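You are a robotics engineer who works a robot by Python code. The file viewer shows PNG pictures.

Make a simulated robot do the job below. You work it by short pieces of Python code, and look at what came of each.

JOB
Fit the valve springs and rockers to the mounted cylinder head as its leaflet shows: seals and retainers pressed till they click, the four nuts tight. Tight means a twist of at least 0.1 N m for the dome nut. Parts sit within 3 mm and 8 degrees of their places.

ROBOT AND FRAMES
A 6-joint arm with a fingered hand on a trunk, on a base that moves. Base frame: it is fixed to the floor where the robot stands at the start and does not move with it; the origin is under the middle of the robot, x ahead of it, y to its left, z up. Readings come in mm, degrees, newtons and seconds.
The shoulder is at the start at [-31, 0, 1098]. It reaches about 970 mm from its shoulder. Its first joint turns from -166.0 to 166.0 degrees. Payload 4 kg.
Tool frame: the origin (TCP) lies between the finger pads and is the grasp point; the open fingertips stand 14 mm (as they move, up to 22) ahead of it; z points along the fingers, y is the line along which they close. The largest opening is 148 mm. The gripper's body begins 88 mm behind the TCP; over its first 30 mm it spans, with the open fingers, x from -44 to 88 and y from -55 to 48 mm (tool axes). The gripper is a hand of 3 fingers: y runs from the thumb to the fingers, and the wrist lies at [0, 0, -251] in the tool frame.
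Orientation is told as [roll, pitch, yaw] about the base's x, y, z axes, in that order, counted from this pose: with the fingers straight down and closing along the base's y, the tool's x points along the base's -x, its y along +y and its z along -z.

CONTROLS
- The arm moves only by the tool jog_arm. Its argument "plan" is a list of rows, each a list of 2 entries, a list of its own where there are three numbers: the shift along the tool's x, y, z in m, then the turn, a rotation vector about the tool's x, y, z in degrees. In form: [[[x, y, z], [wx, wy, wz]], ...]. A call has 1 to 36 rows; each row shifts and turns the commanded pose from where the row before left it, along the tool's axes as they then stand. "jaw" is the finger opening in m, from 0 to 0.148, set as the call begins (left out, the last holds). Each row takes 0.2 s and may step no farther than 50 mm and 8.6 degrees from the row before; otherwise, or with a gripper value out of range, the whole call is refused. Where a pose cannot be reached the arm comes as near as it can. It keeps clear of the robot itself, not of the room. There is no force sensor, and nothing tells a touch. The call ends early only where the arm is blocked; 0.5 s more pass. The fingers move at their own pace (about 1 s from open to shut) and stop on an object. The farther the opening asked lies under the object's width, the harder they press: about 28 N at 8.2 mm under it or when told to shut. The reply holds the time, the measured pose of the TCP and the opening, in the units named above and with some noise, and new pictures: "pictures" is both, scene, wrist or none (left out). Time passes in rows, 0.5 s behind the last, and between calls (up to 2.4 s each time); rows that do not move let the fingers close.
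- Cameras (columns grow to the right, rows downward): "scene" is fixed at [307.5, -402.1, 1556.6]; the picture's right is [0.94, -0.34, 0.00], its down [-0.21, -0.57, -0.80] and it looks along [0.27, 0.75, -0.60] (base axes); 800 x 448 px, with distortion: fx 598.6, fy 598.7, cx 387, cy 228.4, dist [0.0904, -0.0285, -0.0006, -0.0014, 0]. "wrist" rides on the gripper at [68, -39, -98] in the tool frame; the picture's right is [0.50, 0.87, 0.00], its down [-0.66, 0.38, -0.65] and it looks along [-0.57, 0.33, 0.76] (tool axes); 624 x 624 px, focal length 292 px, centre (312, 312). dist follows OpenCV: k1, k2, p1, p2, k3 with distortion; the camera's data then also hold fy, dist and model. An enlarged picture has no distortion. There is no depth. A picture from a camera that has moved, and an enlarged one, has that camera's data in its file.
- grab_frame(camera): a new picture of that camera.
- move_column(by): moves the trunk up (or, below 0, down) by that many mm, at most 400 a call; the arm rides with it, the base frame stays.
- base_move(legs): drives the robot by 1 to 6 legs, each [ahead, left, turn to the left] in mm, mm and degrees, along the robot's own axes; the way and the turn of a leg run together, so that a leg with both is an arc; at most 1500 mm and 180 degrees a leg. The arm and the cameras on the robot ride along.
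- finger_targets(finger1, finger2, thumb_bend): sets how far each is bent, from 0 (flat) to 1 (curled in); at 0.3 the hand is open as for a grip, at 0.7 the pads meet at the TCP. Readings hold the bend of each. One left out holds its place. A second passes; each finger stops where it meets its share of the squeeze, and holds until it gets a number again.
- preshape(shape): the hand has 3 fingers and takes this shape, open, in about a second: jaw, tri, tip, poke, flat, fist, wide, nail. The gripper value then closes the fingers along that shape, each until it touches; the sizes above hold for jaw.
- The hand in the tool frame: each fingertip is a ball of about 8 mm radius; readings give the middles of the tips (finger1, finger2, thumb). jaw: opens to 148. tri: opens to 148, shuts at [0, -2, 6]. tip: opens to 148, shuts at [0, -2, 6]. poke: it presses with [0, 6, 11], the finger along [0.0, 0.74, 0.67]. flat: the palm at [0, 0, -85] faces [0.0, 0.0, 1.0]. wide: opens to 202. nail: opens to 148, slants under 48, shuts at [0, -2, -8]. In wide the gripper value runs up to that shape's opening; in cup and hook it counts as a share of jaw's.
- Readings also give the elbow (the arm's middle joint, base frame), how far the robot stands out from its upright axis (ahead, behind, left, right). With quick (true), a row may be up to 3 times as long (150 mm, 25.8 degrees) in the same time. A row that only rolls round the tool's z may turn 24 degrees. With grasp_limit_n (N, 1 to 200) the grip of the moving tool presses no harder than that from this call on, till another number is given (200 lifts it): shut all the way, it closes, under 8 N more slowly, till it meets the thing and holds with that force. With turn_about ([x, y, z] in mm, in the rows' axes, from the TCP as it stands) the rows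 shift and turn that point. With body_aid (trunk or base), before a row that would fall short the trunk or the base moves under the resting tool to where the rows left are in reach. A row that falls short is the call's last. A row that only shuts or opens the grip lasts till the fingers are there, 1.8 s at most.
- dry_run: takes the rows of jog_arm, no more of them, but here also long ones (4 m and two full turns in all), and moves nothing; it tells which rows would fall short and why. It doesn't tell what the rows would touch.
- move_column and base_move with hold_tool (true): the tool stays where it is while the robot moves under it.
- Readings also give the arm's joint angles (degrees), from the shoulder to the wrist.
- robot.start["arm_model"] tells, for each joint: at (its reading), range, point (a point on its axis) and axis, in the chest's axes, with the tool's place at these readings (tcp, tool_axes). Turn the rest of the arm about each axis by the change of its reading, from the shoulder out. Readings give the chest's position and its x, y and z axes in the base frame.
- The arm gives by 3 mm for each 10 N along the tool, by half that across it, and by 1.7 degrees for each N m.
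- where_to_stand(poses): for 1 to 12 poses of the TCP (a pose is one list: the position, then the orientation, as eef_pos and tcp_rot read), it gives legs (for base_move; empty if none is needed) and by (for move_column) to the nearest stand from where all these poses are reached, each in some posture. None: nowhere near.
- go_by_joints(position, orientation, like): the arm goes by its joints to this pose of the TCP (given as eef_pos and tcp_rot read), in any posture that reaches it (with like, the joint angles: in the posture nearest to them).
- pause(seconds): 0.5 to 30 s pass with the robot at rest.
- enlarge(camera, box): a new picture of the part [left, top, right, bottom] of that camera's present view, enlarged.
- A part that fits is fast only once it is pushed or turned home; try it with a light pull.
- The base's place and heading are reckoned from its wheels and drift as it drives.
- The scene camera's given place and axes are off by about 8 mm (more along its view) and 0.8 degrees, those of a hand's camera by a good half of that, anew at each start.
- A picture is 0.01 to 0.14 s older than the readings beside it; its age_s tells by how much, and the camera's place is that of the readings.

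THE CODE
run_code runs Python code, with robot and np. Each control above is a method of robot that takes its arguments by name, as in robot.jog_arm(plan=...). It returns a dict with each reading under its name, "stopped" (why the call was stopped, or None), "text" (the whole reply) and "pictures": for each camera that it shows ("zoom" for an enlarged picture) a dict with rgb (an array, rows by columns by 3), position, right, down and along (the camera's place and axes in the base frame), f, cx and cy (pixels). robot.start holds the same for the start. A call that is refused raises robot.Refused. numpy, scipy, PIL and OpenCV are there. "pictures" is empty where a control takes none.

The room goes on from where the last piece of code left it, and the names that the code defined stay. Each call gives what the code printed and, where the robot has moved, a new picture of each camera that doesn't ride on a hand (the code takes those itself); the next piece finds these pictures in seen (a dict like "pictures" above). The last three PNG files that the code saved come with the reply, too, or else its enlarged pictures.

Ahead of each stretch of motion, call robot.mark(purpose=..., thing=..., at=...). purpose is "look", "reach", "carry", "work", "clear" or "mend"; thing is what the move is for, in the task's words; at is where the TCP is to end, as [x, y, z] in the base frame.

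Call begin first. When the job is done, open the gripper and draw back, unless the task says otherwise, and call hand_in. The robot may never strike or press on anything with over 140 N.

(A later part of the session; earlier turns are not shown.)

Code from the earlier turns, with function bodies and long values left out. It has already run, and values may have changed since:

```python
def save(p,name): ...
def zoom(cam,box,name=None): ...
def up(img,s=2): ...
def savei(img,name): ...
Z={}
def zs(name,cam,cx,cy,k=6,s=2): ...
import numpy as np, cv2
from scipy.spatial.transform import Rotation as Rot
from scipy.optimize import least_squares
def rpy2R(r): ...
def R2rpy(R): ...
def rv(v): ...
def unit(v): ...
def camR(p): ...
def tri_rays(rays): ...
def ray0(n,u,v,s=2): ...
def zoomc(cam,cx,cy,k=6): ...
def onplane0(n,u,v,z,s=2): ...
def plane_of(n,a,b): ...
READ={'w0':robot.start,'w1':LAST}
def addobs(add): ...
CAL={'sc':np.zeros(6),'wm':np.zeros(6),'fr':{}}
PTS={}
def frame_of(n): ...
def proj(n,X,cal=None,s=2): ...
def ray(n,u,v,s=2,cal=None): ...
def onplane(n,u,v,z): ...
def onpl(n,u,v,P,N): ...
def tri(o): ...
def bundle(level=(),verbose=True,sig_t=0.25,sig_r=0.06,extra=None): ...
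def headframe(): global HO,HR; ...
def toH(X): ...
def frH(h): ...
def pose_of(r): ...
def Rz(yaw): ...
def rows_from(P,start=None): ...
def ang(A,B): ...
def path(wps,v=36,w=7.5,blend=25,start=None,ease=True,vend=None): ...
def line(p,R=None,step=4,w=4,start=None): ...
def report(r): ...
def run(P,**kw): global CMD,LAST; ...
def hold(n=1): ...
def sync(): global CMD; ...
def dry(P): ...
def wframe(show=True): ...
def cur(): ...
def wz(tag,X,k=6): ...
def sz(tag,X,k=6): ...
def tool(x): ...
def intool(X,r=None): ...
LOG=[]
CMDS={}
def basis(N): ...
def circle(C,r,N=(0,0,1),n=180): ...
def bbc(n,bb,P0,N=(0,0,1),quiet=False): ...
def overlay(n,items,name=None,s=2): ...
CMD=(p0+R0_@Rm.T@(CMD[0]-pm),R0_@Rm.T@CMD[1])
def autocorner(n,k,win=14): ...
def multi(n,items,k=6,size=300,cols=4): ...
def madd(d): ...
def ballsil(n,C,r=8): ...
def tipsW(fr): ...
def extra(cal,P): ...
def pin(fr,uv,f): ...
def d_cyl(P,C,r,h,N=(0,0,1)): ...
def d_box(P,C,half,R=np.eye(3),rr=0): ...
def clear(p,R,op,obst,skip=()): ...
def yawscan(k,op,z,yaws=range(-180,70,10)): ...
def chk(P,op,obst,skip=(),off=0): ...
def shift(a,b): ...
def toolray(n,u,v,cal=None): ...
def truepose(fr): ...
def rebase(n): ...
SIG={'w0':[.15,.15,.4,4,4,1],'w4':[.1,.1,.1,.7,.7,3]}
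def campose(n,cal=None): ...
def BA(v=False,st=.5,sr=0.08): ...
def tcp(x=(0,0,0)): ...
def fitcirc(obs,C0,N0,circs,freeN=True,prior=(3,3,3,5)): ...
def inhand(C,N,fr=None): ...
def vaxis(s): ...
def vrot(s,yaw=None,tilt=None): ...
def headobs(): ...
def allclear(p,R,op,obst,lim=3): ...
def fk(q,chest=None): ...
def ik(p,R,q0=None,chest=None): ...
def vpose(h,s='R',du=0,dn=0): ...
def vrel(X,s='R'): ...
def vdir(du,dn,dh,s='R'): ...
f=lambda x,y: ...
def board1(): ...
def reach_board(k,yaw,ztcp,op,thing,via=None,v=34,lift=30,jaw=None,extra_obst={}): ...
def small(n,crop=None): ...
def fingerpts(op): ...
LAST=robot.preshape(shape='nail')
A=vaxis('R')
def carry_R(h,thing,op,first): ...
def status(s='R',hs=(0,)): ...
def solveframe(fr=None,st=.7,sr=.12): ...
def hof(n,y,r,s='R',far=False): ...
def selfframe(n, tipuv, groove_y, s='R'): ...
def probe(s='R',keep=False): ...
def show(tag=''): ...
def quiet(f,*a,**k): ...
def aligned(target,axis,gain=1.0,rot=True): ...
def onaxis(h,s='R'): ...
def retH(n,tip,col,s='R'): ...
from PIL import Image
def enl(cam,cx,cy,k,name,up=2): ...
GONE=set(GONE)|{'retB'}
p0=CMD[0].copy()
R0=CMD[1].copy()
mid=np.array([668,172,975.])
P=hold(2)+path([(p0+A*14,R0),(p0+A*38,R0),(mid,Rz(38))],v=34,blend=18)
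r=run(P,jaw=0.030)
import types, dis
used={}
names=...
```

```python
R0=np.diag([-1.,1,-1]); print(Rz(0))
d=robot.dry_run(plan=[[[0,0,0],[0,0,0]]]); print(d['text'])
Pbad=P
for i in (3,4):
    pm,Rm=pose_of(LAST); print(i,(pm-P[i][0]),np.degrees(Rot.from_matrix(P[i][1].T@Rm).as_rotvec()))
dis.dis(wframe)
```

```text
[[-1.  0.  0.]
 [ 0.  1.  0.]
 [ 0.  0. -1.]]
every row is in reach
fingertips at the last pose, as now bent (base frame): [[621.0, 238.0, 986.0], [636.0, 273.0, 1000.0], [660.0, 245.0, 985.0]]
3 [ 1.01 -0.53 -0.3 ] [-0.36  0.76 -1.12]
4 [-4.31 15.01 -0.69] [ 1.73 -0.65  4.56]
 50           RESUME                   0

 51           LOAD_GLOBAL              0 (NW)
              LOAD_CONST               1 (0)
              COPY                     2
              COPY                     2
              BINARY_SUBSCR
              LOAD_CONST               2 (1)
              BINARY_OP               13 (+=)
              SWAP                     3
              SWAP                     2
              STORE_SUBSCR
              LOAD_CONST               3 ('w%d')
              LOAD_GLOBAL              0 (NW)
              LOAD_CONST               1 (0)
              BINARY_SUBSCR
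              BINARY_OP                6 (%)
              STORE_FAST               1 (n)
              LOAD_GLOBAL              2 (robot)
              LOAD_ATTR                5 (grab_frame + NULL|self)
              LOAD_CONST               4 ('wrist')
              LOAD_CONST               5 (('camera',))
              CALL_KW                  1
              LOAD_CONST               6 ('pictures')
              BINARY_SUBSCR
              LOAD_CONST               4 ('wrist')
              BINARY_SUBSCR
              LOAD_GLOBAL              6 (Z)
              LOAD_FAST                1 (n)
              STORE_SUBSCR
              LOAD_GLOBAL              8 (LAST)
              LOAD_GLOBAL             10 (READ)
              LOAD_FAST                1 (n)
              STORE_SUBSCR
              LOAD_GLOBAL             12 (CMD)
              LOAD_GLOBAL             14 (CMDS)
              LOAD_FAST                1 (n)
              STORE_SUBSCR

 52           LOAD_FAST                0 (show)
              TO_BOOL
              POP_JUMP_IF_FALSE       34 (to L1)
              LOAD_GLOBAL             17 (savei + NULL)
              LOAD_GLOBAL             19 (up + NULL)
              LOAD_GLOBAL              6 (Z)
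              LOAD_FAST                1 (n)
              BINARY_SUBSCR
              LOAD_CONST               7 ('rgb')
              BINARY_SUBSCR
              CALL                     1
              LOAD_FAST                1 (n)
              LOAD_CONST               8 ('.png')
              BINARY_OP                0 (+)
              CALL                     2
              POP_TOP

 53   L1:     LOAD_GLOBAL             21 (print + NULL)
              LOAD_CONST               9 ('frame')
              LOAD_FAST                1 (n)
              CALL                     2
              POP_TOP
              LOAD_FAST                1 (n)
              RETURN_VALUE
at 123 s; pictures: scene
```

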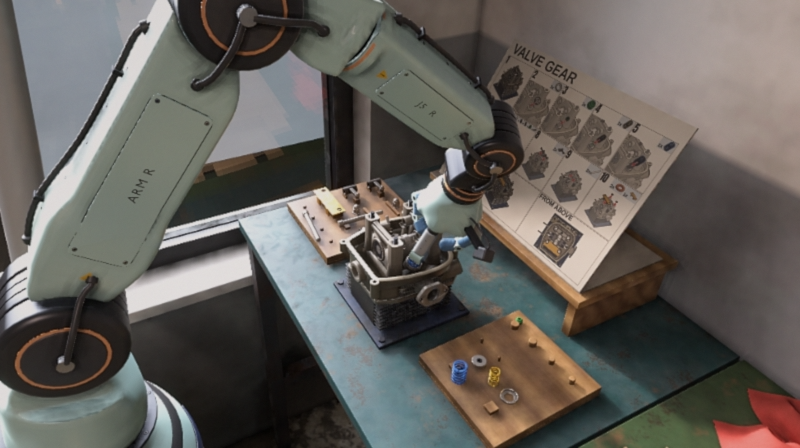

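```python
print(d.keys())
for pl in ([0,0,0],[0,0,0],[0.1,0,0],[0,0.1,0],[0,0,-0.1],[1,0,0]):
    d=robot.dry_run(plan=[[pl,[0,0,0]]]); print(pl,d['text'][-260:])
```

```text
dict_keys(['stopped', 'text', 'every row is in reach', 'fingertips at the last pose, as now bent (base frame)', 'pictures'])
[0, 0, 0] every row is in reach
fingertips at the last pose, as now bent (base frame): [[621.0, 238.0, 986.0], [636.0, 273.0, 1000.0], [660.0, 245.0, 985.0]]
[0, 0, 0] every row is in reach
fingertips at the last pose, as now bent (base frame): [[621.0, 238.0, 986.0], [636.0, 273.0, 1000.0], [660.0, 245.0, 985.0]]
[0.1, 0, 0]  degrees; another posture of the arm reaches the last pose; with body_aid the robot looks for a place from which the rows are in reach)
fingertips at the last pose, as now bent (base frame): [[584.0, 152.0, 953.0], [599.0, 186.0, 966.0], [623.0, 159.0, 952.0]]
[0, 0.1, 0] every row is in reach
fingertips at the last pose, as now bent (base frame): [[529.0, 270.0, 1009.0], [544.0, 304.0, 1023.0], [568.0, 276.0, 1008.0]]
[0, 0, -0.1] every row is in reach
fingertips at the last pose, as now bent (base frame): [[631.0, 199.0, 1078.0], [646.0, 234.0, 1091.0], [670.0, 206.0, 1077.0]]
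[1, 0, 0] ad and -200.0 to the left and the trunk moved by -150.0; with body_aid the robot looks for a place from which the rows are in reach)
fingertips at the last pose, as now bent (base frame): [[246.0, -627.0, 654.0], [261.0, -592.0, 667.0], [285.0, -620.0, 653.0]]
at 123 s; pictures: scene
```

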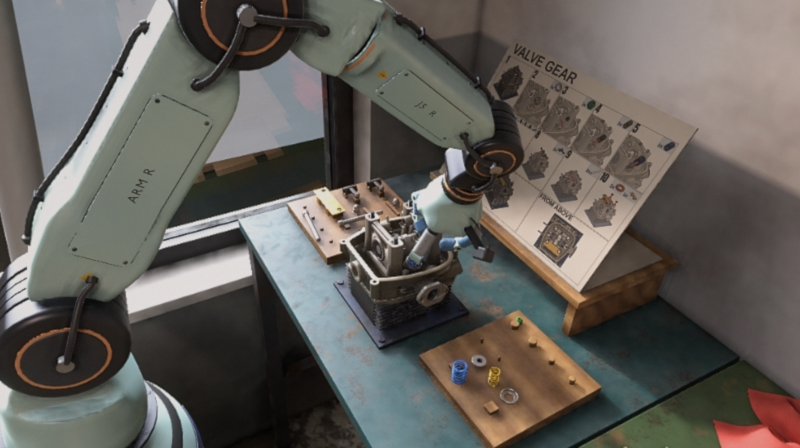

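```python
def resync(n=14,apply=True):
    global CMD
    rng=np.random.default_rng(1); D=[]
    for i in range(n):
        t=rng.uniform(-.5,.5,3); w=rng.uniform(-100,100,3)
        d=robot.dry_run(plan=[[t.tolist(),w.tolist()]]); D.append((t*1000,w,np.array(d['fingertips at the last pose, as now bent (base frame)'])))
    pm,Rm=pose_of(LAST); T0=np.array(LAST['fingertips'])
    def res(x):
        R=Rm@rv(x[3:6]); T=T0+x[6:].reshape(3,3)
        return np.concatenate([(pm+x[:3]+R@t+T@(R@rv(w)).T-F).ravel() for t,w,F in D])
    s=least_squares(res,np.zeros(15)); new=(pm+s.x[:3],Rm@rv(s.x[3:6]))
    print('rms %.2f'%s.fun.std(),'cmd',new[0],'cmd-read',s.x[:6],'new-old',new[0]-CMD[0],np.degrees(Rot.from_matrix(CMD[1].T@new[1]).as_rotvec()),'tips',(T0+s.x[6:].reshape(3,3)).round(1).tolist())
    if apply: CMD=new
    return new
new=resync()
print(new[0]-Pbad[3][0],np.degrees(Rot.from_matrix(Pbad[3][1].T@new[1]).as_rotvec()))
```

```text
rms 0.28 cmd [638.07 255.45 983.13] cmd-read [-0.53 -2.25  0.53 -0.24 -0.01  0.06] new-old [-29.93  83.45   8.13] [11.63 -7.59 32.14] tips [[20.1, 10.8, -8.0], [-20.0, 10.9, -8.1], [0.1, -23.0, -7.9]]
[ 0.47 -2.78  0.23] [-0.59  0.75 -1.07]
at 123 s; pictures: scene
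```

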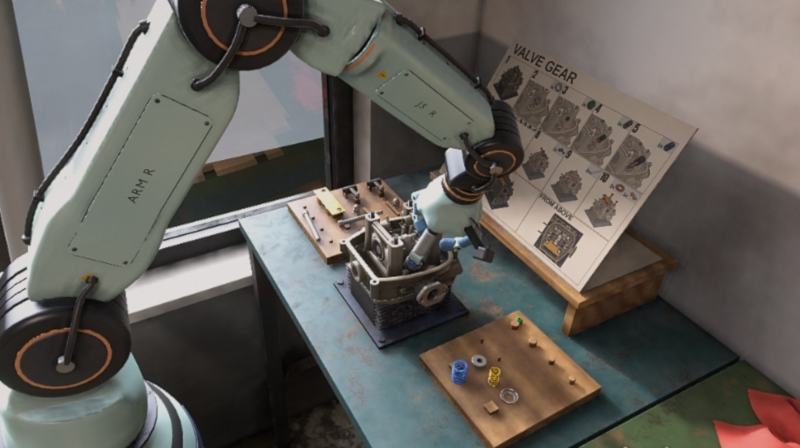

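```python
wframe(False)
multi('wrist',[(k,PTS[k]) for k in ['studNR','studFR','studNL','studFL','earNR','earFR','stemR','star']])
wz('a',PTS['stemR'],6)
```

```text
frame w46
at 123 s; pictures: multi.png, w46_a.png
```

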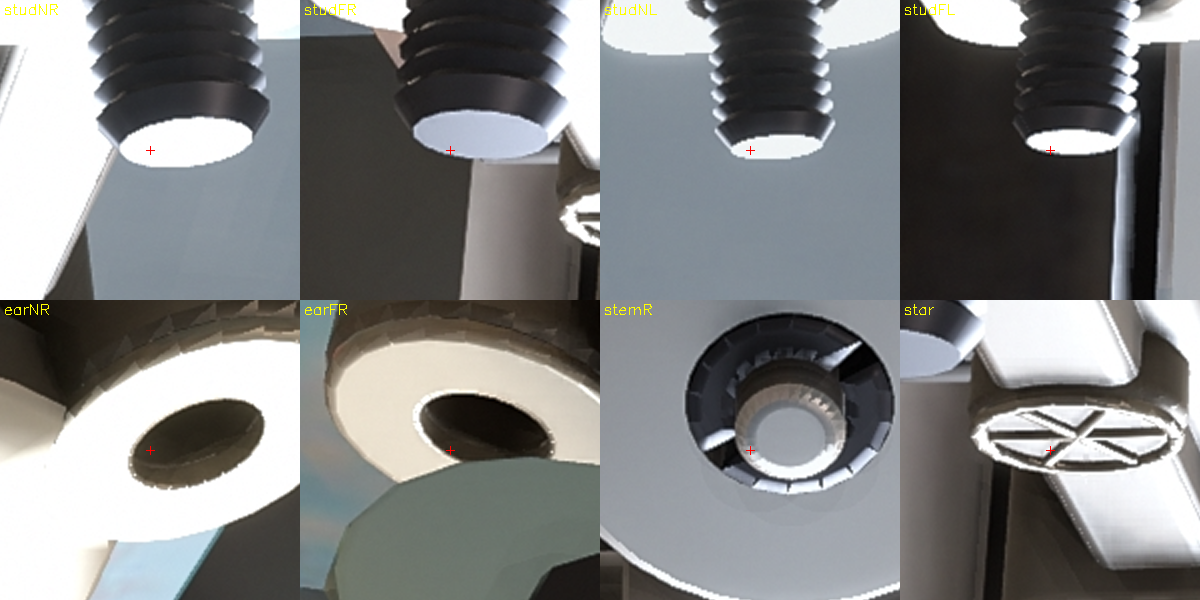

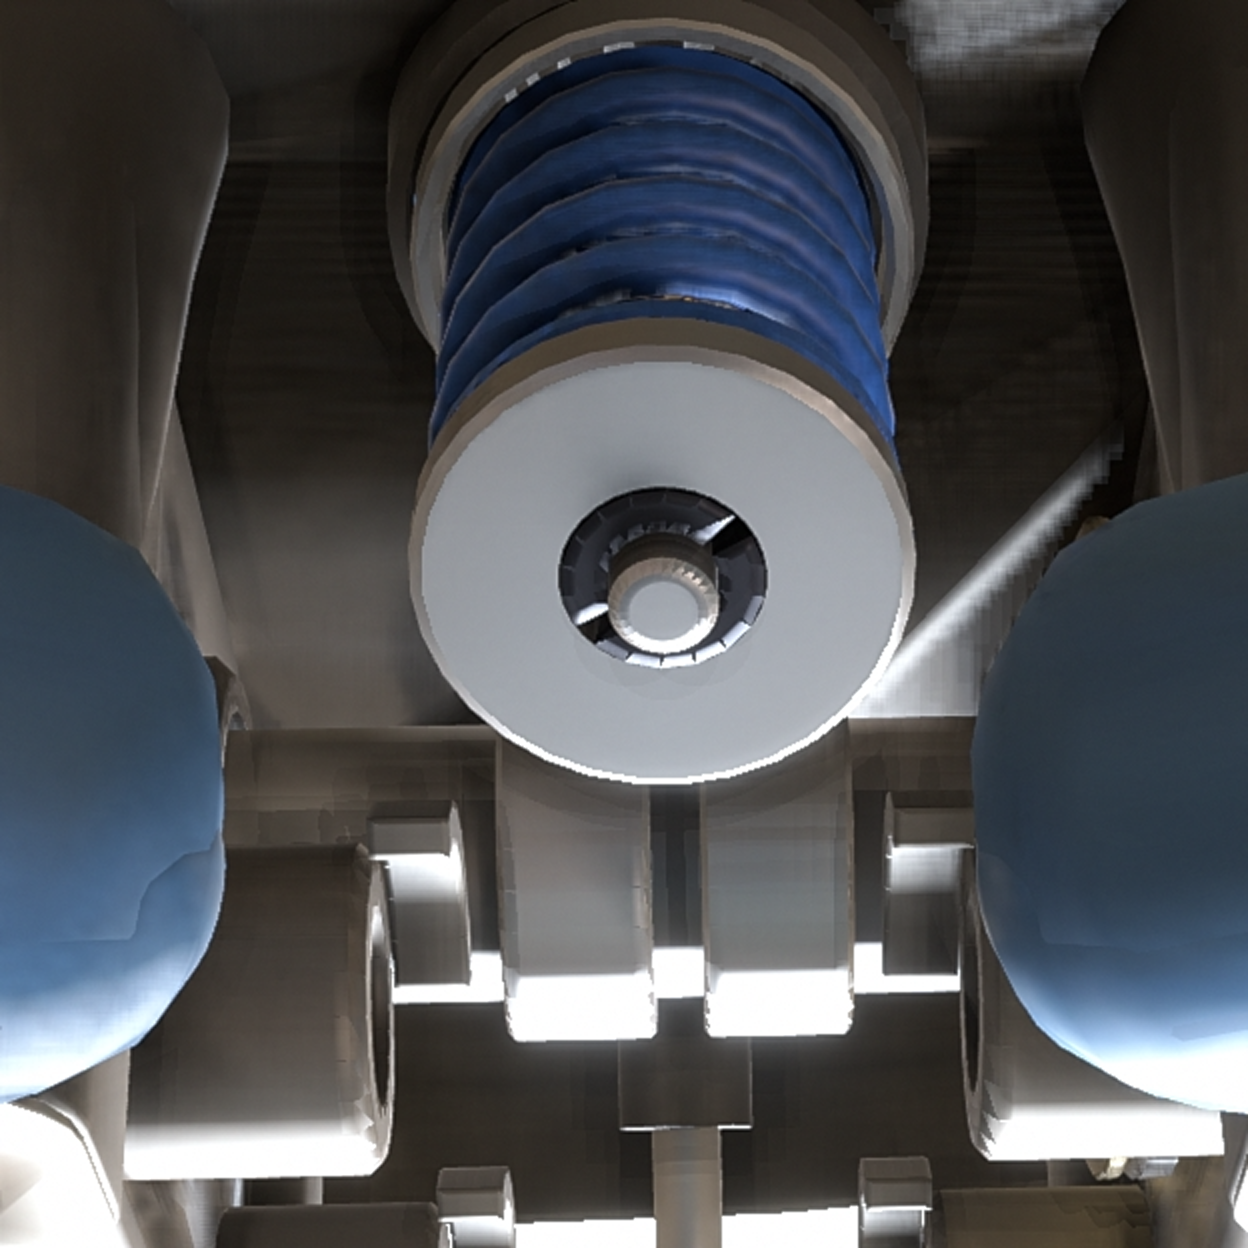

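```python
madd({'studNR':(186,142),'studFR':(481,134),'studNL':(776,147),'studFL':(1074,141),'earNR':(197,444),'stemR':(789,437),'star':(1078,438)})
SIG[cur()]=[.3,.3,.3,3,3,3]
solveframe()
pt,Rt=truepose(cur()); print('true-cmd',pt-CMD[0],np.degrees(Rot.from_matrix(Rt@CMD[1].T).as_rotvec()))
for k in ['w%d'%i for i in range(20,46)]:
    if k in CAL['fr']:
        a,b=truepose(k); print(k,CMDS[k][0].round(0),(a-CMDS[k][0]).round(2),np.degrees(Rot.from_matrix(b@CMDS[k][1].T).as_rotvec()).round(2), (pose_of(READ[k])[0]-CMDS[k][0]).round(1))
print(len(LOG),type(LOG[0]))
```

```text
w46 [ 0.03 -0.35 -0.04  0.95  0.87  0.3 ] res px [ 0.  1. -0.  1.  1. -0. -0. -1. -1. -1. -1. -1.  0.  0.]
true-cmd [1.38 0.91 0.27] [ 0.03 -0.35 -0.04]
w20 [633. 287. 930.] [ 0.35  0.05 -0.01] [ 0.  0. -0.] [-1.3  2.7 -0.1]
w21 [633. 286. 932.] [ 0.87 -0.44  1.22] [ 0.  0. -0.] [0.5 0.8 0.1]
w22 [632. 292. 918.] [ 1.67 -4.27  9.66] [ 0.  0. -0.] [ 1.8 -3.   9.1]
w23 [633. 286. 931.] [ 1.13 -0.53  1.5 ] [ 0.  0. -0.] [-0.6  2.   0.9]
w24 [636. 269. 968.] [-0.34 -0.32 -0.8 ] [-0.04 -0.    0.01] [-0.8 -0.8 -0.6]
w26 [636. 269. 971.] [-1.17 -1.35 -1.13] [ 0.16 -0.01  0.19] [-2.2 -0.8 -1.1]
w27 [635. 279. 948.] [-1.35 -1.74  0.12] [ 0.09 -0.2   0.12] [-2.4  0.2  0.4]
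w29 [637. 269. 971.] [0.11 0.18 0.27] [ 0.02 -0.   -0.01] [ 0.1 -0.5  0.6]
w31 [636. 267. 974.] [ 0.2  -1.59  0.12] [0.15 0.04 0.14] [-1.4 -0.4  0.1]
w32 [635. 273. 964.] [ 0.22 -1.53  0.23] [ 0.04 -0.39  0.  ] [-1.4 -0.3  0.1]
w36 [753. 177. 828.] [0.04 0.77 0.95] [ 0.11 -0.02  0.02] [-0.6  2.2 -0.5]
w38 [636. 268. 972.] [0.04 0.48 0.23] [-0.05 -0.09  0.17] [-0.5  1.5 -0.2]
w39 [635. 272. 962.] [0.37 0.04 0.93] [ 0.05 -0.06 -0.12] [-0.8  1.   0.3]
w41 [633. 281. 942.] [ 0.76 -2.23  5.73] [0. 0. 0.] [ 0.9 -0.8  6. ]
w42 [633. 282. 939.] [ 0.98 -3.52  8.57] [0. 0. 0.] [-0.9 -4.2  8.1]
w44 [634. 278. 950.] [ 0.08  0.65 -0.64] [0. 0. 0.] [-1.   0.1 -1.3]
w45 [634. 277. 951.] [-0.25  0.83 -1.14] [0. 0. 0.] [-2.3  1.9 -3.3]
67 <class 'tuple'>
at 123 s; pictures: none, as the robot has not moved
```

```python
OFF=np.array([1.0,1.0,0.2]); CMD=(CMD[0]+OFF,CMD[1]); CMDS[cur()]=CMD; solveframe()
def ok(P):
    for i in range(0,len(P),1):
        pass
    d=dry(P); return d
mid=np.array([672,160,965.])
P=path([(mid,Rz(38))],v=30)
print(chk(P,30,{**headobs(),**board1()})); print([ik(*x)[0][6] for x in P]); print(dry(P))
```

```text
w46 [ 0.03 -0.35 -0.04  0.95  0.87  0.3 ] res px [ 0.  1. -0.  1.  1. -0. -0. -1. -1. -1. -1. -1.  0.  0.]
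rows 7 least clearance (29.2, 'studFR:f1.0', 1)
29.2
[np.float64(-170.1), np.float64(-163.1), np.float64(-154.4), np.float64(-144.9), np.float64(-135.4), np.float64(-127.2), np.float64(-124.3)]
every row is in reach
{'stopped': None, 'text': 'every row is in reach\nfingertips at the last pose, as now bent (base frame): [[649.0, 155.0, 973.0], [680.0, 180.0, 973.0], [685.0, 141.0, 973.0]]', 'every row is in reach': '', 'fingertips at the last pose, as now bent (base frame)': [[649.0, 155.0, 973.0], [680.0, 180.0, 973.0], [685.0, 141.0, 973.0]], 'pictures': {}}
at 123 s; pictures: scene
```

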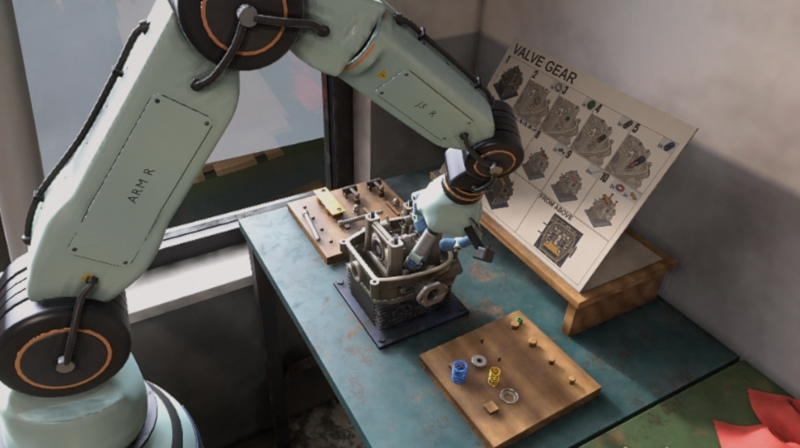

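```python
_run=run
def run(P,**kw):
    assert len(P)<=36,len(P)
    d=quiet(dry,P)
    if 'every row is in reach' not in d['text']: raise RuntimeError(d['text'])
    r=_run(P,**kw)
    if 'out of reach' in r['text'] or r['stopped']: print('!!!',r['text'])
    return r
robot.mark(purpose='reach',thing='spring seat',at=[697.7,62.0,835])
r=run(P)
r=robot.preshape(shape='jaw'); LAST=r; SHAPE='jaw'
yawscan('seatA',36,835,range(0,30,4))
sz('b',PTS['seatA'],6)
overlay(Z and [k for k in Z if k.endswith('_b')][-1],[circle(PTS[k],r_) for k,r_ in [('seatA',13.15),('yelA',7.9),('retA',11),('blueB',11)]],'o')
```

```text
t 124.8 pos [672.5 160.7 966.2] rot [0.0, -0.3, 38.2] grip 29.1 | meas-cmd (tool) [-0.82  0.24 -1.2 ] [-0.  -0.3 -0.2] stopped None
seatA [(0, 7.7, 'blk1:f0.0'), (4, 5.9, 'blk1:f0.0'), (8, 4.1, 'blk1:f0.0'), (12, 2.3, 'blk1:f0.0'), (16, 0.6, 'blk1:f0.0'), (20, -0.9, 'blk1:f0.0'), (24, -2.3, 'blk1:f0.0'), (28, -3.3, 'blk1:f0.0')]
s16_b
at 126 s; pictures: scene, s16_b.png, o.png
```

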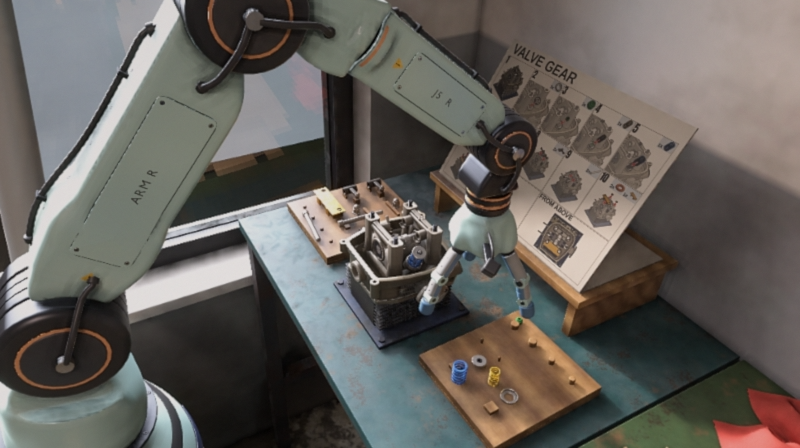

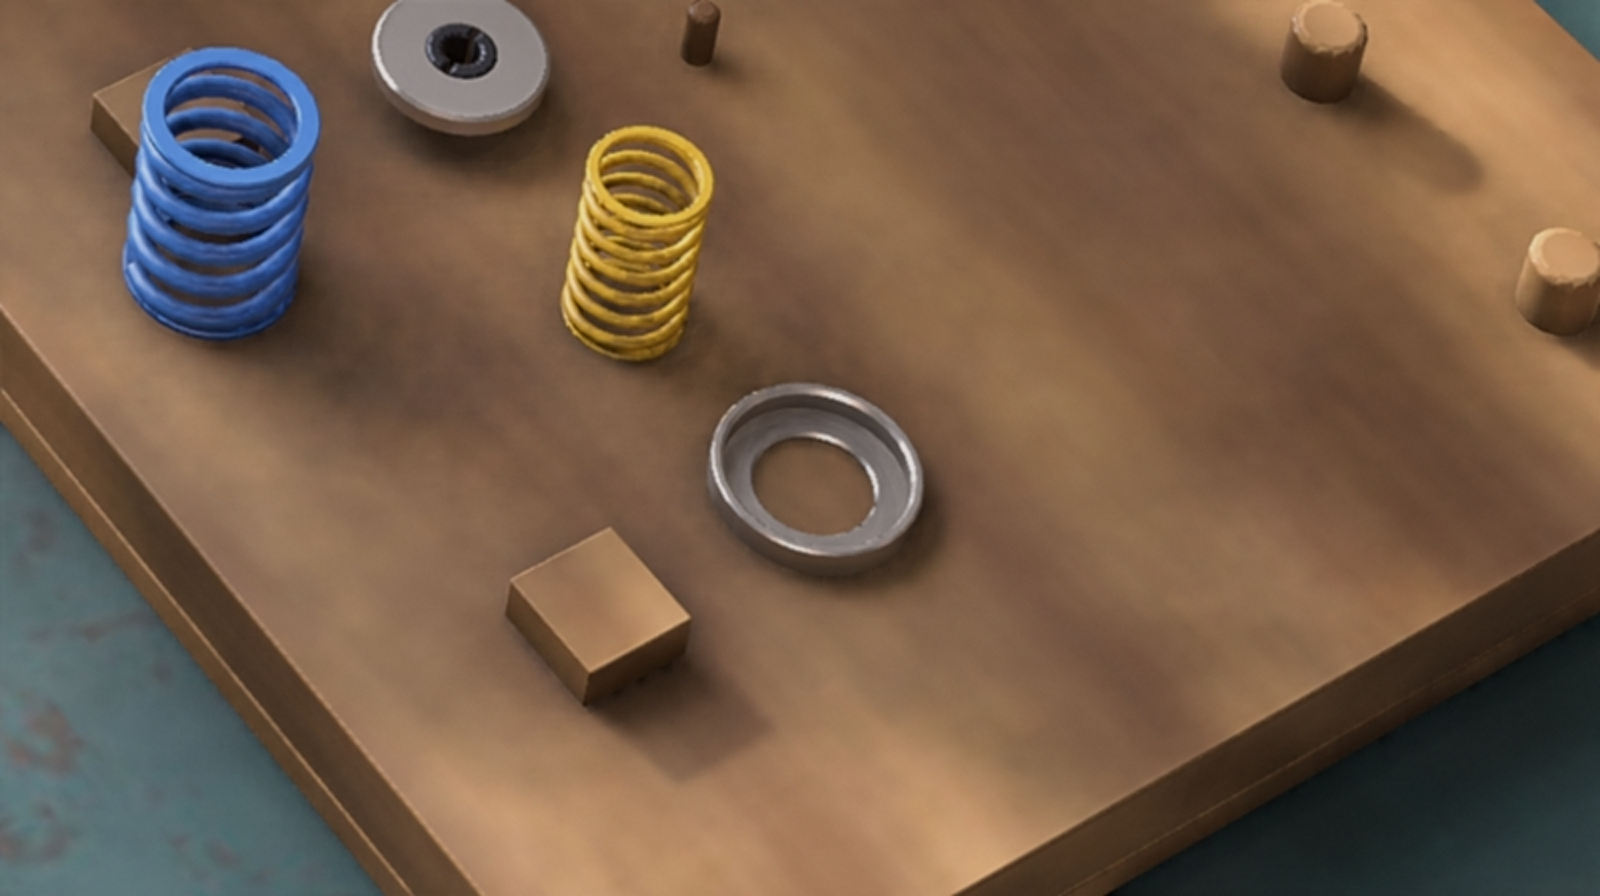

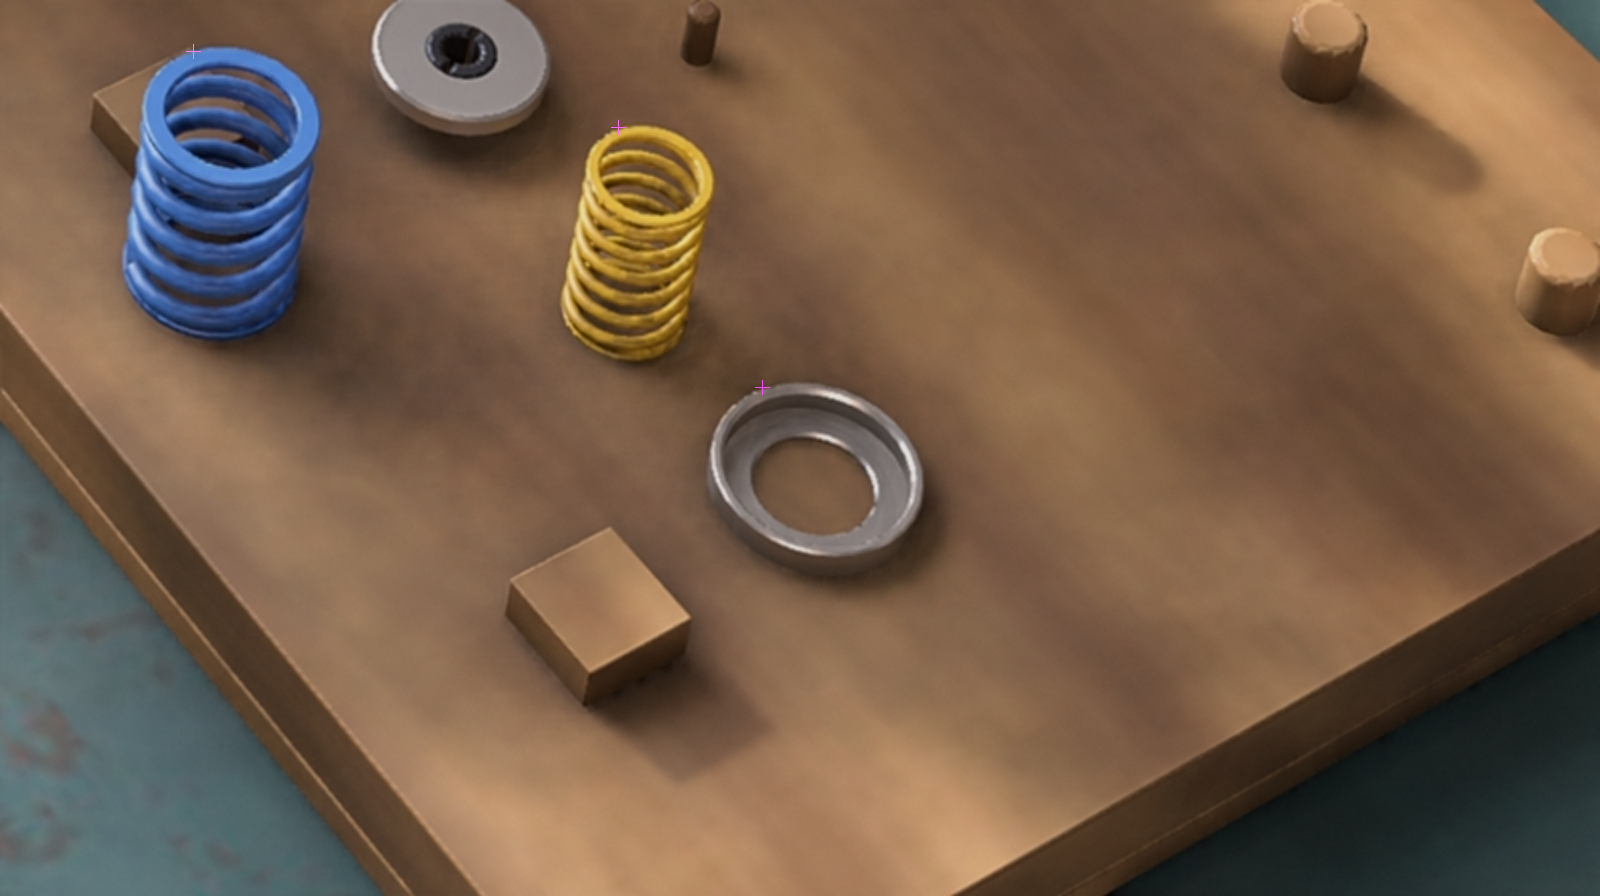

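```python
def ov(n,curves,name='o',cols=None):
    im=np.ascontiguousarray(up(Z[n]['rgb'])).astype(np.uint8).copy()
    for i,c in enumerate(curves):
        col=(cols or [(255,0,0),(0,255,0),(255,0,255),(0,255,255),(255,255,0)])[i%(len(cols) if cols else 5)]
        c=np.atleast_2d(np.asarray(c,float)); q=np.atleast_2d(proj(n,c))
        if len(q)==1: cv2.drawMarker(im,tuple(int(round(x)) for x in q[0]),col,cv2.MARKER_CROSS,14,1)
        else: cv2.polylines(im,[np.round(q*16).astype(np.int32)],False,col,1,cv2.LINE_AA,4)
    Image.fromarray(im).save(name+'.png')
yawscan('seatA',36,835,range(-24,4,4))
g=reach_board('seatA',-2,835,36,'spring seat',jaw=0.036)
wz('a',PTS['seatA'],4); ov(cur()+'_a',[circle(PTS['seatA'],13.15)])
```

```text
seatA [(-24, -4.6, 'yelA:f0.0'), (-20, -2.4, 'yelA:f0.0'), (-16, -0.2, 'yelA:f0.0'), (-12, 2.0, 'yelA:f0.0'), (-8, 4.0, 'yelA:f0.0'), (-4, 5.9, 'yelA:f0.0'), (0, 7.7, 'blk1:f0.0')]
rows 11 least clearance (6.9, 'yelA:f0.0', 7)
t 128.3 pos [697.2  61.3 834.8] rot [0.0, -0.3, -2.0] grip 38.9 | meas-cmd (tool) [ 0.47 -0.76  0.2 ] [-0.  -0.3  0. ] stopped None
[[21.6, 11.3, 5.4], [-20.2, 11.7, 5.1], [0.2, -26.6, 5.4]]
frame w47
at 128 s; pictures: scene, w47_a.png, o.png
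```

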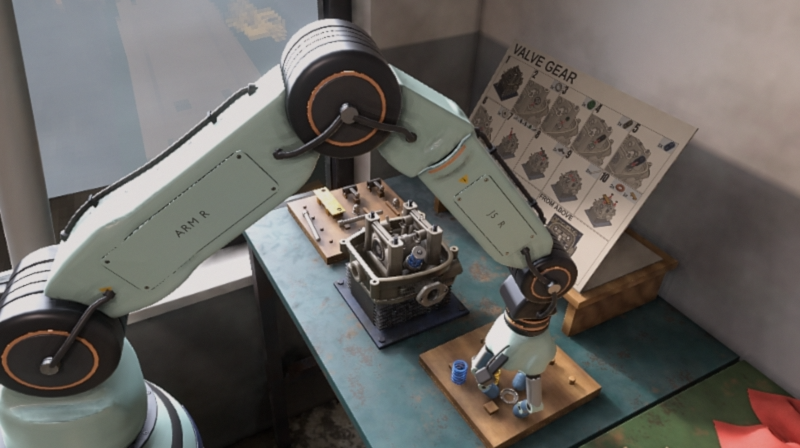

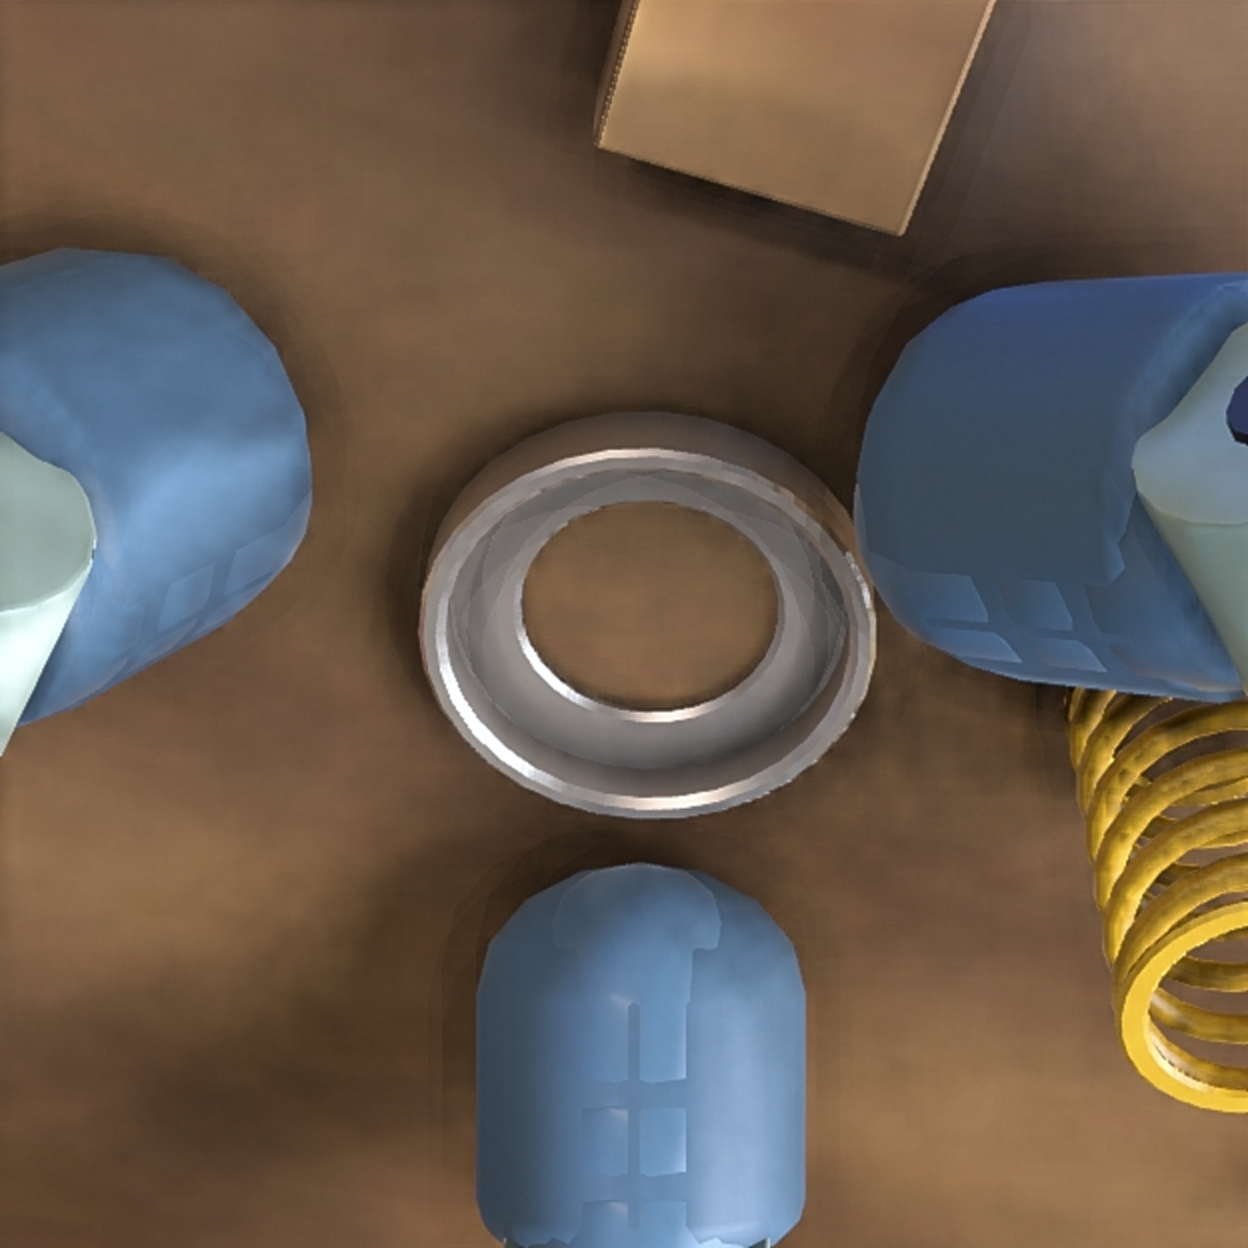

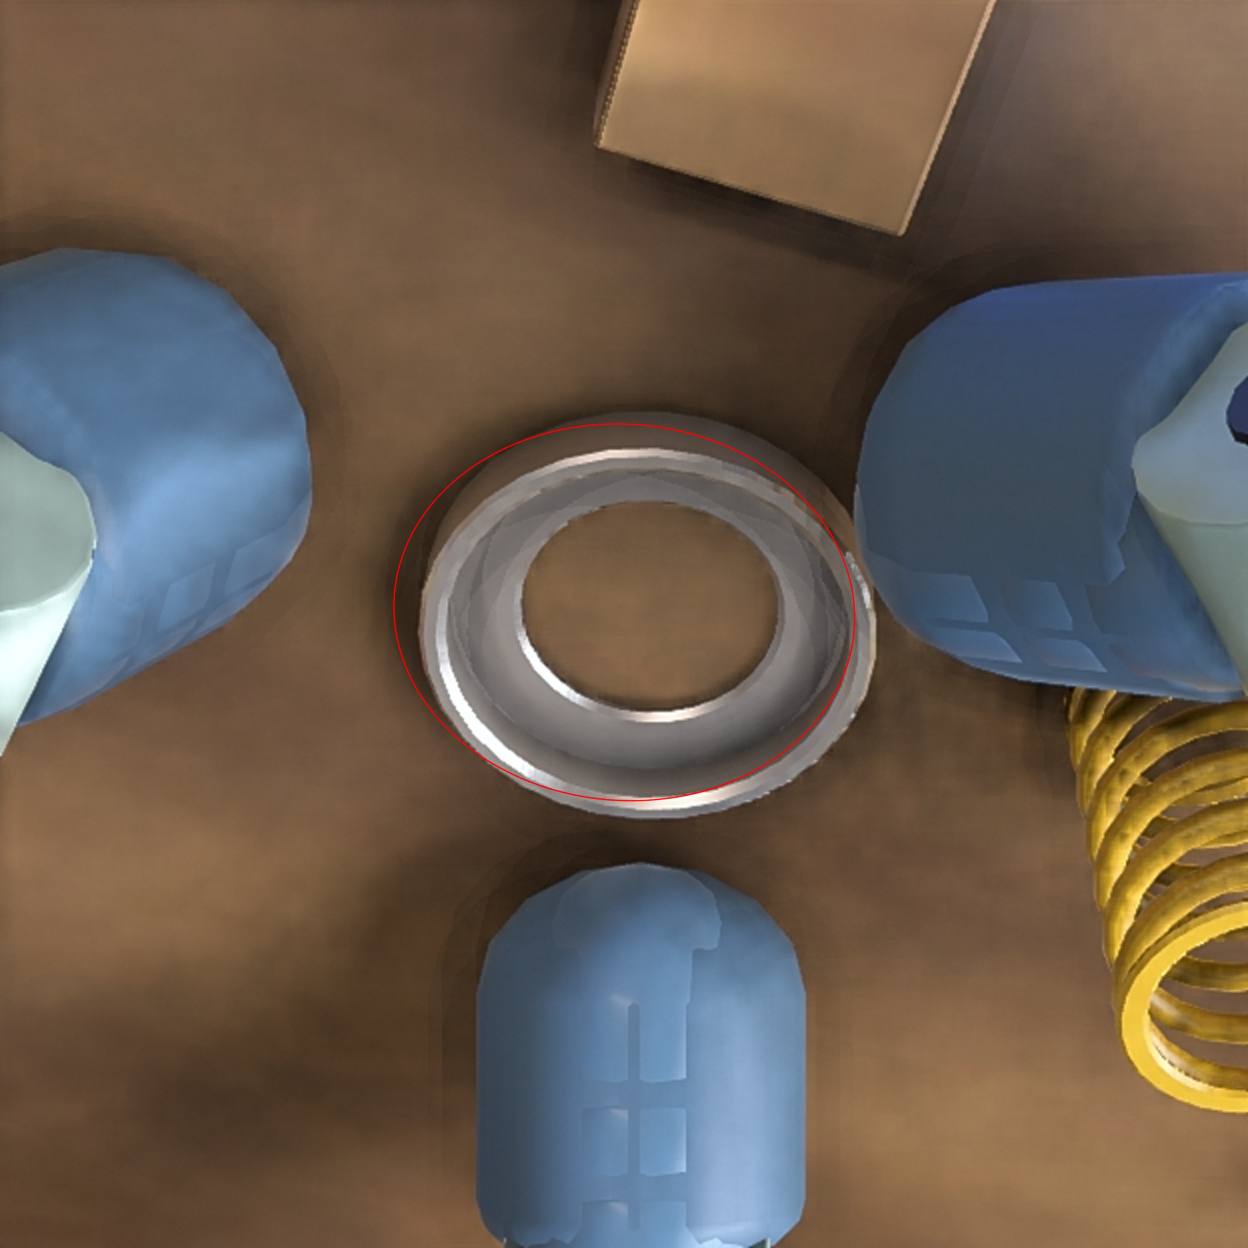

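```python
robot.mark(purpose='reach',thing='spring seat',at=g.tolist())
r=run(hold(1),jaw=0.0,grasp_limit_n=5); print(r['fingertips'])
wframe(False); wz('a',tcp([1,-.3,13]),5)
```

```text
t 129.8 pos [697.6  61.5 836.7] rot [0.0, -0.3, -2.0] grip 17.8 | meas-cmd (tool) [ 0.08 -0.54 -1.7 ] [-0.  -0.3  0. ] stopped None
[[12.9, 6.5, 5.1], [-12.9, 6.5, 4.6], [0.1, -12.5, 3.9]]
frame w48
at 130 s; pictures: scene, w48_a.png
```

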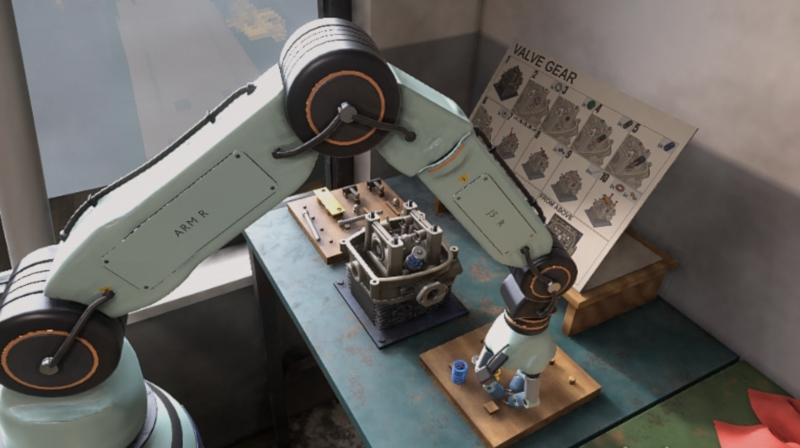

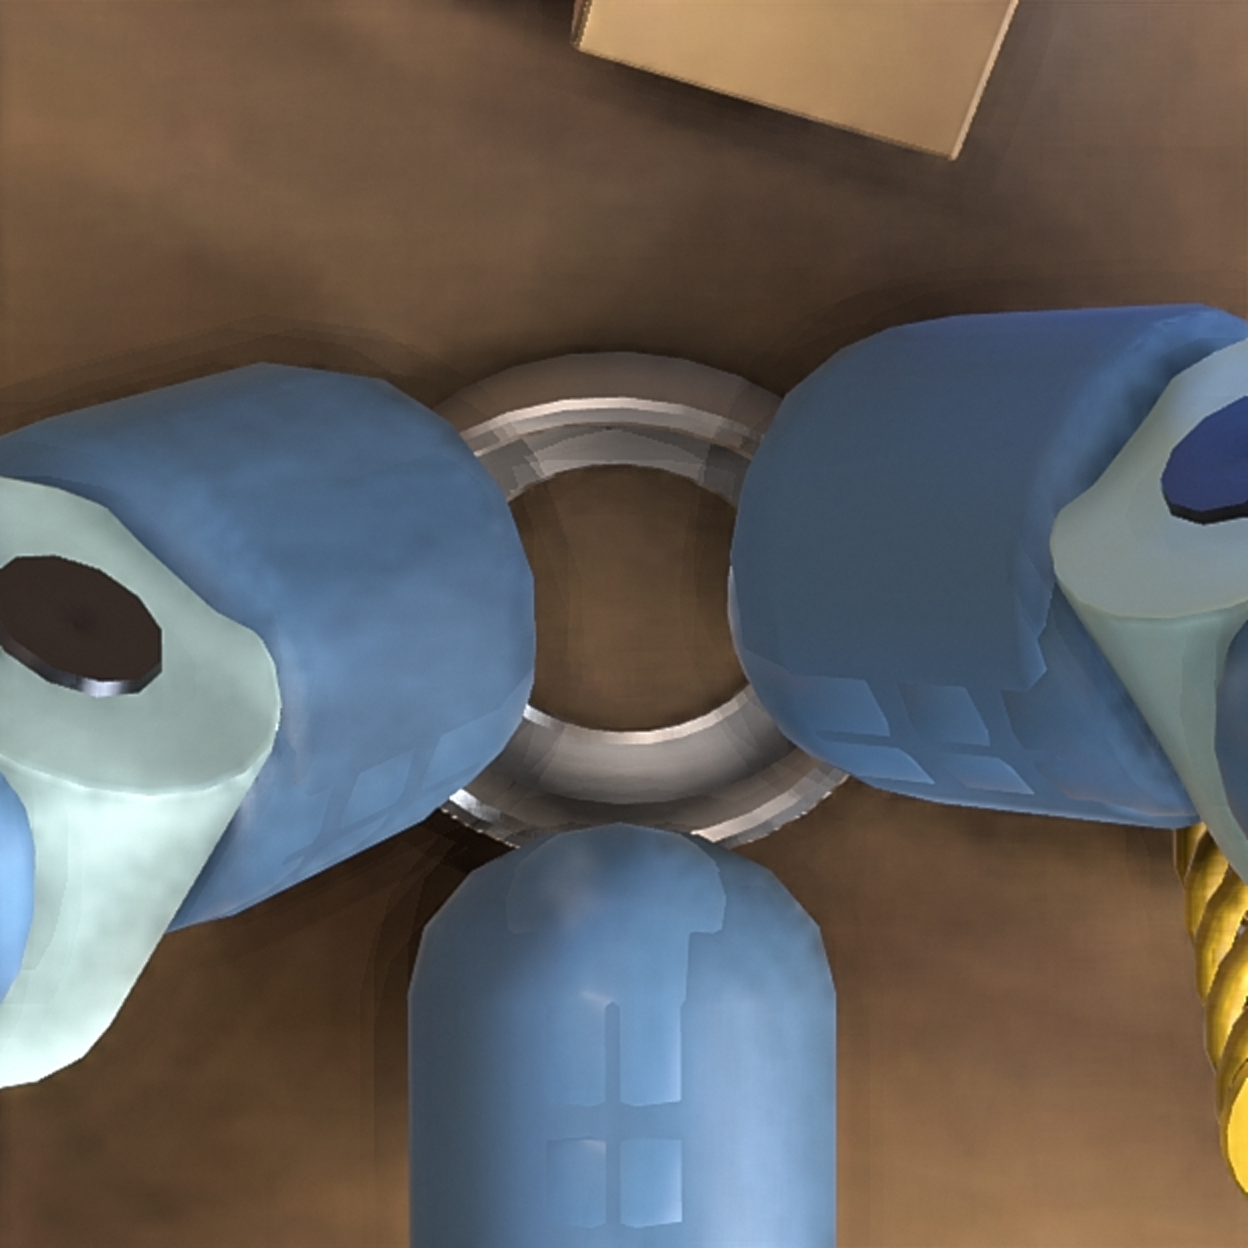

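```python
for i in range(2,16):
    k='w%d'%i; print(k,CMDS[k][0].round(1),READ[k]['eef_pos'],READ[k]['grip_width'],READ[k]['fingertips'], CAL['fr'].get(k))
for i,l in enumerate(LOG[:16]):
    print(i,[ (type(x).__name__, (x if isinstance(x,dict) and len(x)<4 else '')) for x in l])
```

```text
w2 [745.6  64.5 903.2] [742.8, 66.2, 902.1] 39.3 [[23.5, 13.4, -8.9], [-23.0, 14.4, -9.4], [0.4, -27.9, -8.2]] [-0.1   0.08 -0.26 -1.04 -0.31 -0.77]
w3 [746.7  71.3 865.4] [745.9, 72.3, 865.9] 35.5 [[22.5, 13.2, 5.6], [-22.3, 13.1, 6.0], [0.7, -25.4, 5.6]] [ 0.18  0.08  0.01  0.05 -0.15 -0.08]
w4 [745.3  73.1 832.3] [743.0, 74.0, 833.9] 36.0 [[22.5, 13.2, 5.6], [-21.5, 13.4, 5.9], [0.0, -25.2, 6.0]] [-0.1  -0.04  0.24  0.4  -0.08  3.15]
w5 [766.5 132.3 840.7] [764.9, 134.0, 839.7] 35.6 [[22.5, 13.2, 5.6], [-23.0, 12.8, 5.3], [-0.5, -25.8, 6.6]] [ 0.01 -0.05  0.13 -0.46  0.09  0.29]
w6 [766.7 131.8 859. ] [766.1, 133.0, 858.6] 17.5 [[14.0, 6.7, 4.9], [-12.4, 6.6, 5.2], [0.1, -13.9, 5.3]] [ 0.02 -0.05 -0.01  0.63  0.34  0.25]
w7 [636.7 264.1 985.1] [635.8, 263.8, 985.4] 17.5 [[14.0, 6.5, 3.5], [-12.4, 6.6, 5.2], [0.1, -13.9, 5.3]] [-0.1  -0.12 -0.03 -0.09 -1.08  0.32]
w8 [634.2 284.3 940. ] [632.9, 285.5, 939.3] 17.5 [[14.0, 6.5, 3.5], [-12.4, 6.6, 5.2], [0.1, -13.9, 5.3]] [-0.06  0.26 -0.06  0.73  0.17 -0.3 ]
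w9 [632.9 286.7 934.1] [633.1, 287.8, 935.0] 17.4 [[14.0, 6.5, 3.5], [-12.4, 6.6, 5.2], [0.1, -13.9, 5.3]] [ 0.01  0.04 -0.03  0.87 -0.01  0.54]
w10 [636.5 267.2 977.2] [635.5, 268.3, 978.1] 22.6 [[17.3, 9.6, 6.3], [-18.1, 10.8, 6.3], [0.2, -20.0, 6.1]] [ 0.01  0.02  0.02 -0.4   0.12  0.44]
w11 [810.5 122.5 835.9] [808.6, 121.1, 835.3] 22.6 [[17.3, 9.6, 6.3], [-18.1, 10.8, 6.3], [0.2, -20.0, 6.1]] None
w12 [810.5 122.5 867.9] [809.0, 123.4, 865.7] 0.2 [[4.9, 2.6, 6.3], [-6.0, 2.5, 6.0], [-0.1, -6.2, 6.6]] None
w13 [810.1 121.9 820.6] [809.2, 121.5, 820.9] 21.5 [[16.1, 8.6, -8.2], [-16.7, 9.1, -7.7], [0.0, -18.5, -8.3]] None
w14 [807.1 121.9 859.6] [804.6, 122.3, 859.4] 8.4 [[9.9, 4.9, -8.9], [-9.7, 7.0, -8.8], [0.0, -11.4, -8.9]] None
w15 [636.  269.7 967.6] [634.8, 272.1, 966.4] 8.3 [[9.9, 4.9, -8.9], [-9.7, 7.0, -8.8], [0.0, -11.4, -8.9]] [ 0.09 -0.06  0.06 -0.2   0.75 -0.72]
0 [('tuple', ''), ('list', ''), ('list', ''), ('float', '')]
1 [('tuple', ''), ('list', ''), ('list', ''), ('float', '')]
2 [('tuple', ''), ('list', ''), ('list', ''), ('float', '')]
3 [('tuple', ''), ('list', ''), ('list', ''), ('float', '')]
4 [('tuple', ''), ('list', ''), ('list', ''), ('float', '')]
5 [('tuple', ''), ('list', ''), ('list', ''), ('float', '')]
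6 [('tuple', ''), ('list', ''), ('list', ''), ('float', '')]
7 [('tuple', ''), ('list', ''), ('list', ''), ('float', '')]
8 [('tuple', ''), ('list', ''), ('list', ''), ('float', '')]
9 [('tuple', ''), ('list', ''), ('list', ''), ('float', '')]
10 [('tuple', ''), ('list', ''), ('list', ''), ('float', '')]
11 [('tuple', ''), ('list', ''), ('list', ''), ('float', '')]
12 [('tuple', ''), ('list', ''), ('list', ''), ('float', '')]
13 [('tuple', ''), ('list', ''), ('list', ''), ('float', '')]
14 [('tuple', ''), ('list', ''), ('list', ''), ('float', '')]
15 [('tuple', ''), ('list', ''), ('list', ''), ('float', '')]
at 130 s; pictures: none, as the robot has not moved
```

```python
robot.mark(purpose='carry',thing='spring seat',at=(g+[0,0,36]).tolist())
r=run(line(g+[0,0,36],CMD[1],step=9)); print(r['fingertips'])
wframe(False); wz('a',tcp([1,-.3,13]),5)
print([k for k in Z if k.startswith('w6') or k.startswith('w7') or k.startswith('w8')])
```

```text
t 131.1 pos [696.6  62.4 871.8] rot [0.1, 0.0, -2.0] grip 17.1 | meas-cmd (tool) [ 1.11  0.32 -0.8 ] [-0.1 -0.  -0. ] stopped None
[[12.9, 6.5, 5.1], [-12.9, 6.5, 4.6], [0.1, -12.5, 3.9]]
frame w49
['w6', 'w6_a', 'w7', 'w7_a', 'w7_mearNR', 'w7_mearFR', 'w7_mstar', 'w7_mstudNL', 'w7_mstudFL', 'w7_mstudNR', 'w7_mstemL', 'w7_mguideR', 'w7_v', 'w8', 'w8_a', 'w8_mearNR', 'w8_mearFR', 'w8_mstudNR', 'w8_mstudFR']
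at 131 s; pictures: scene, w49_a.png
```

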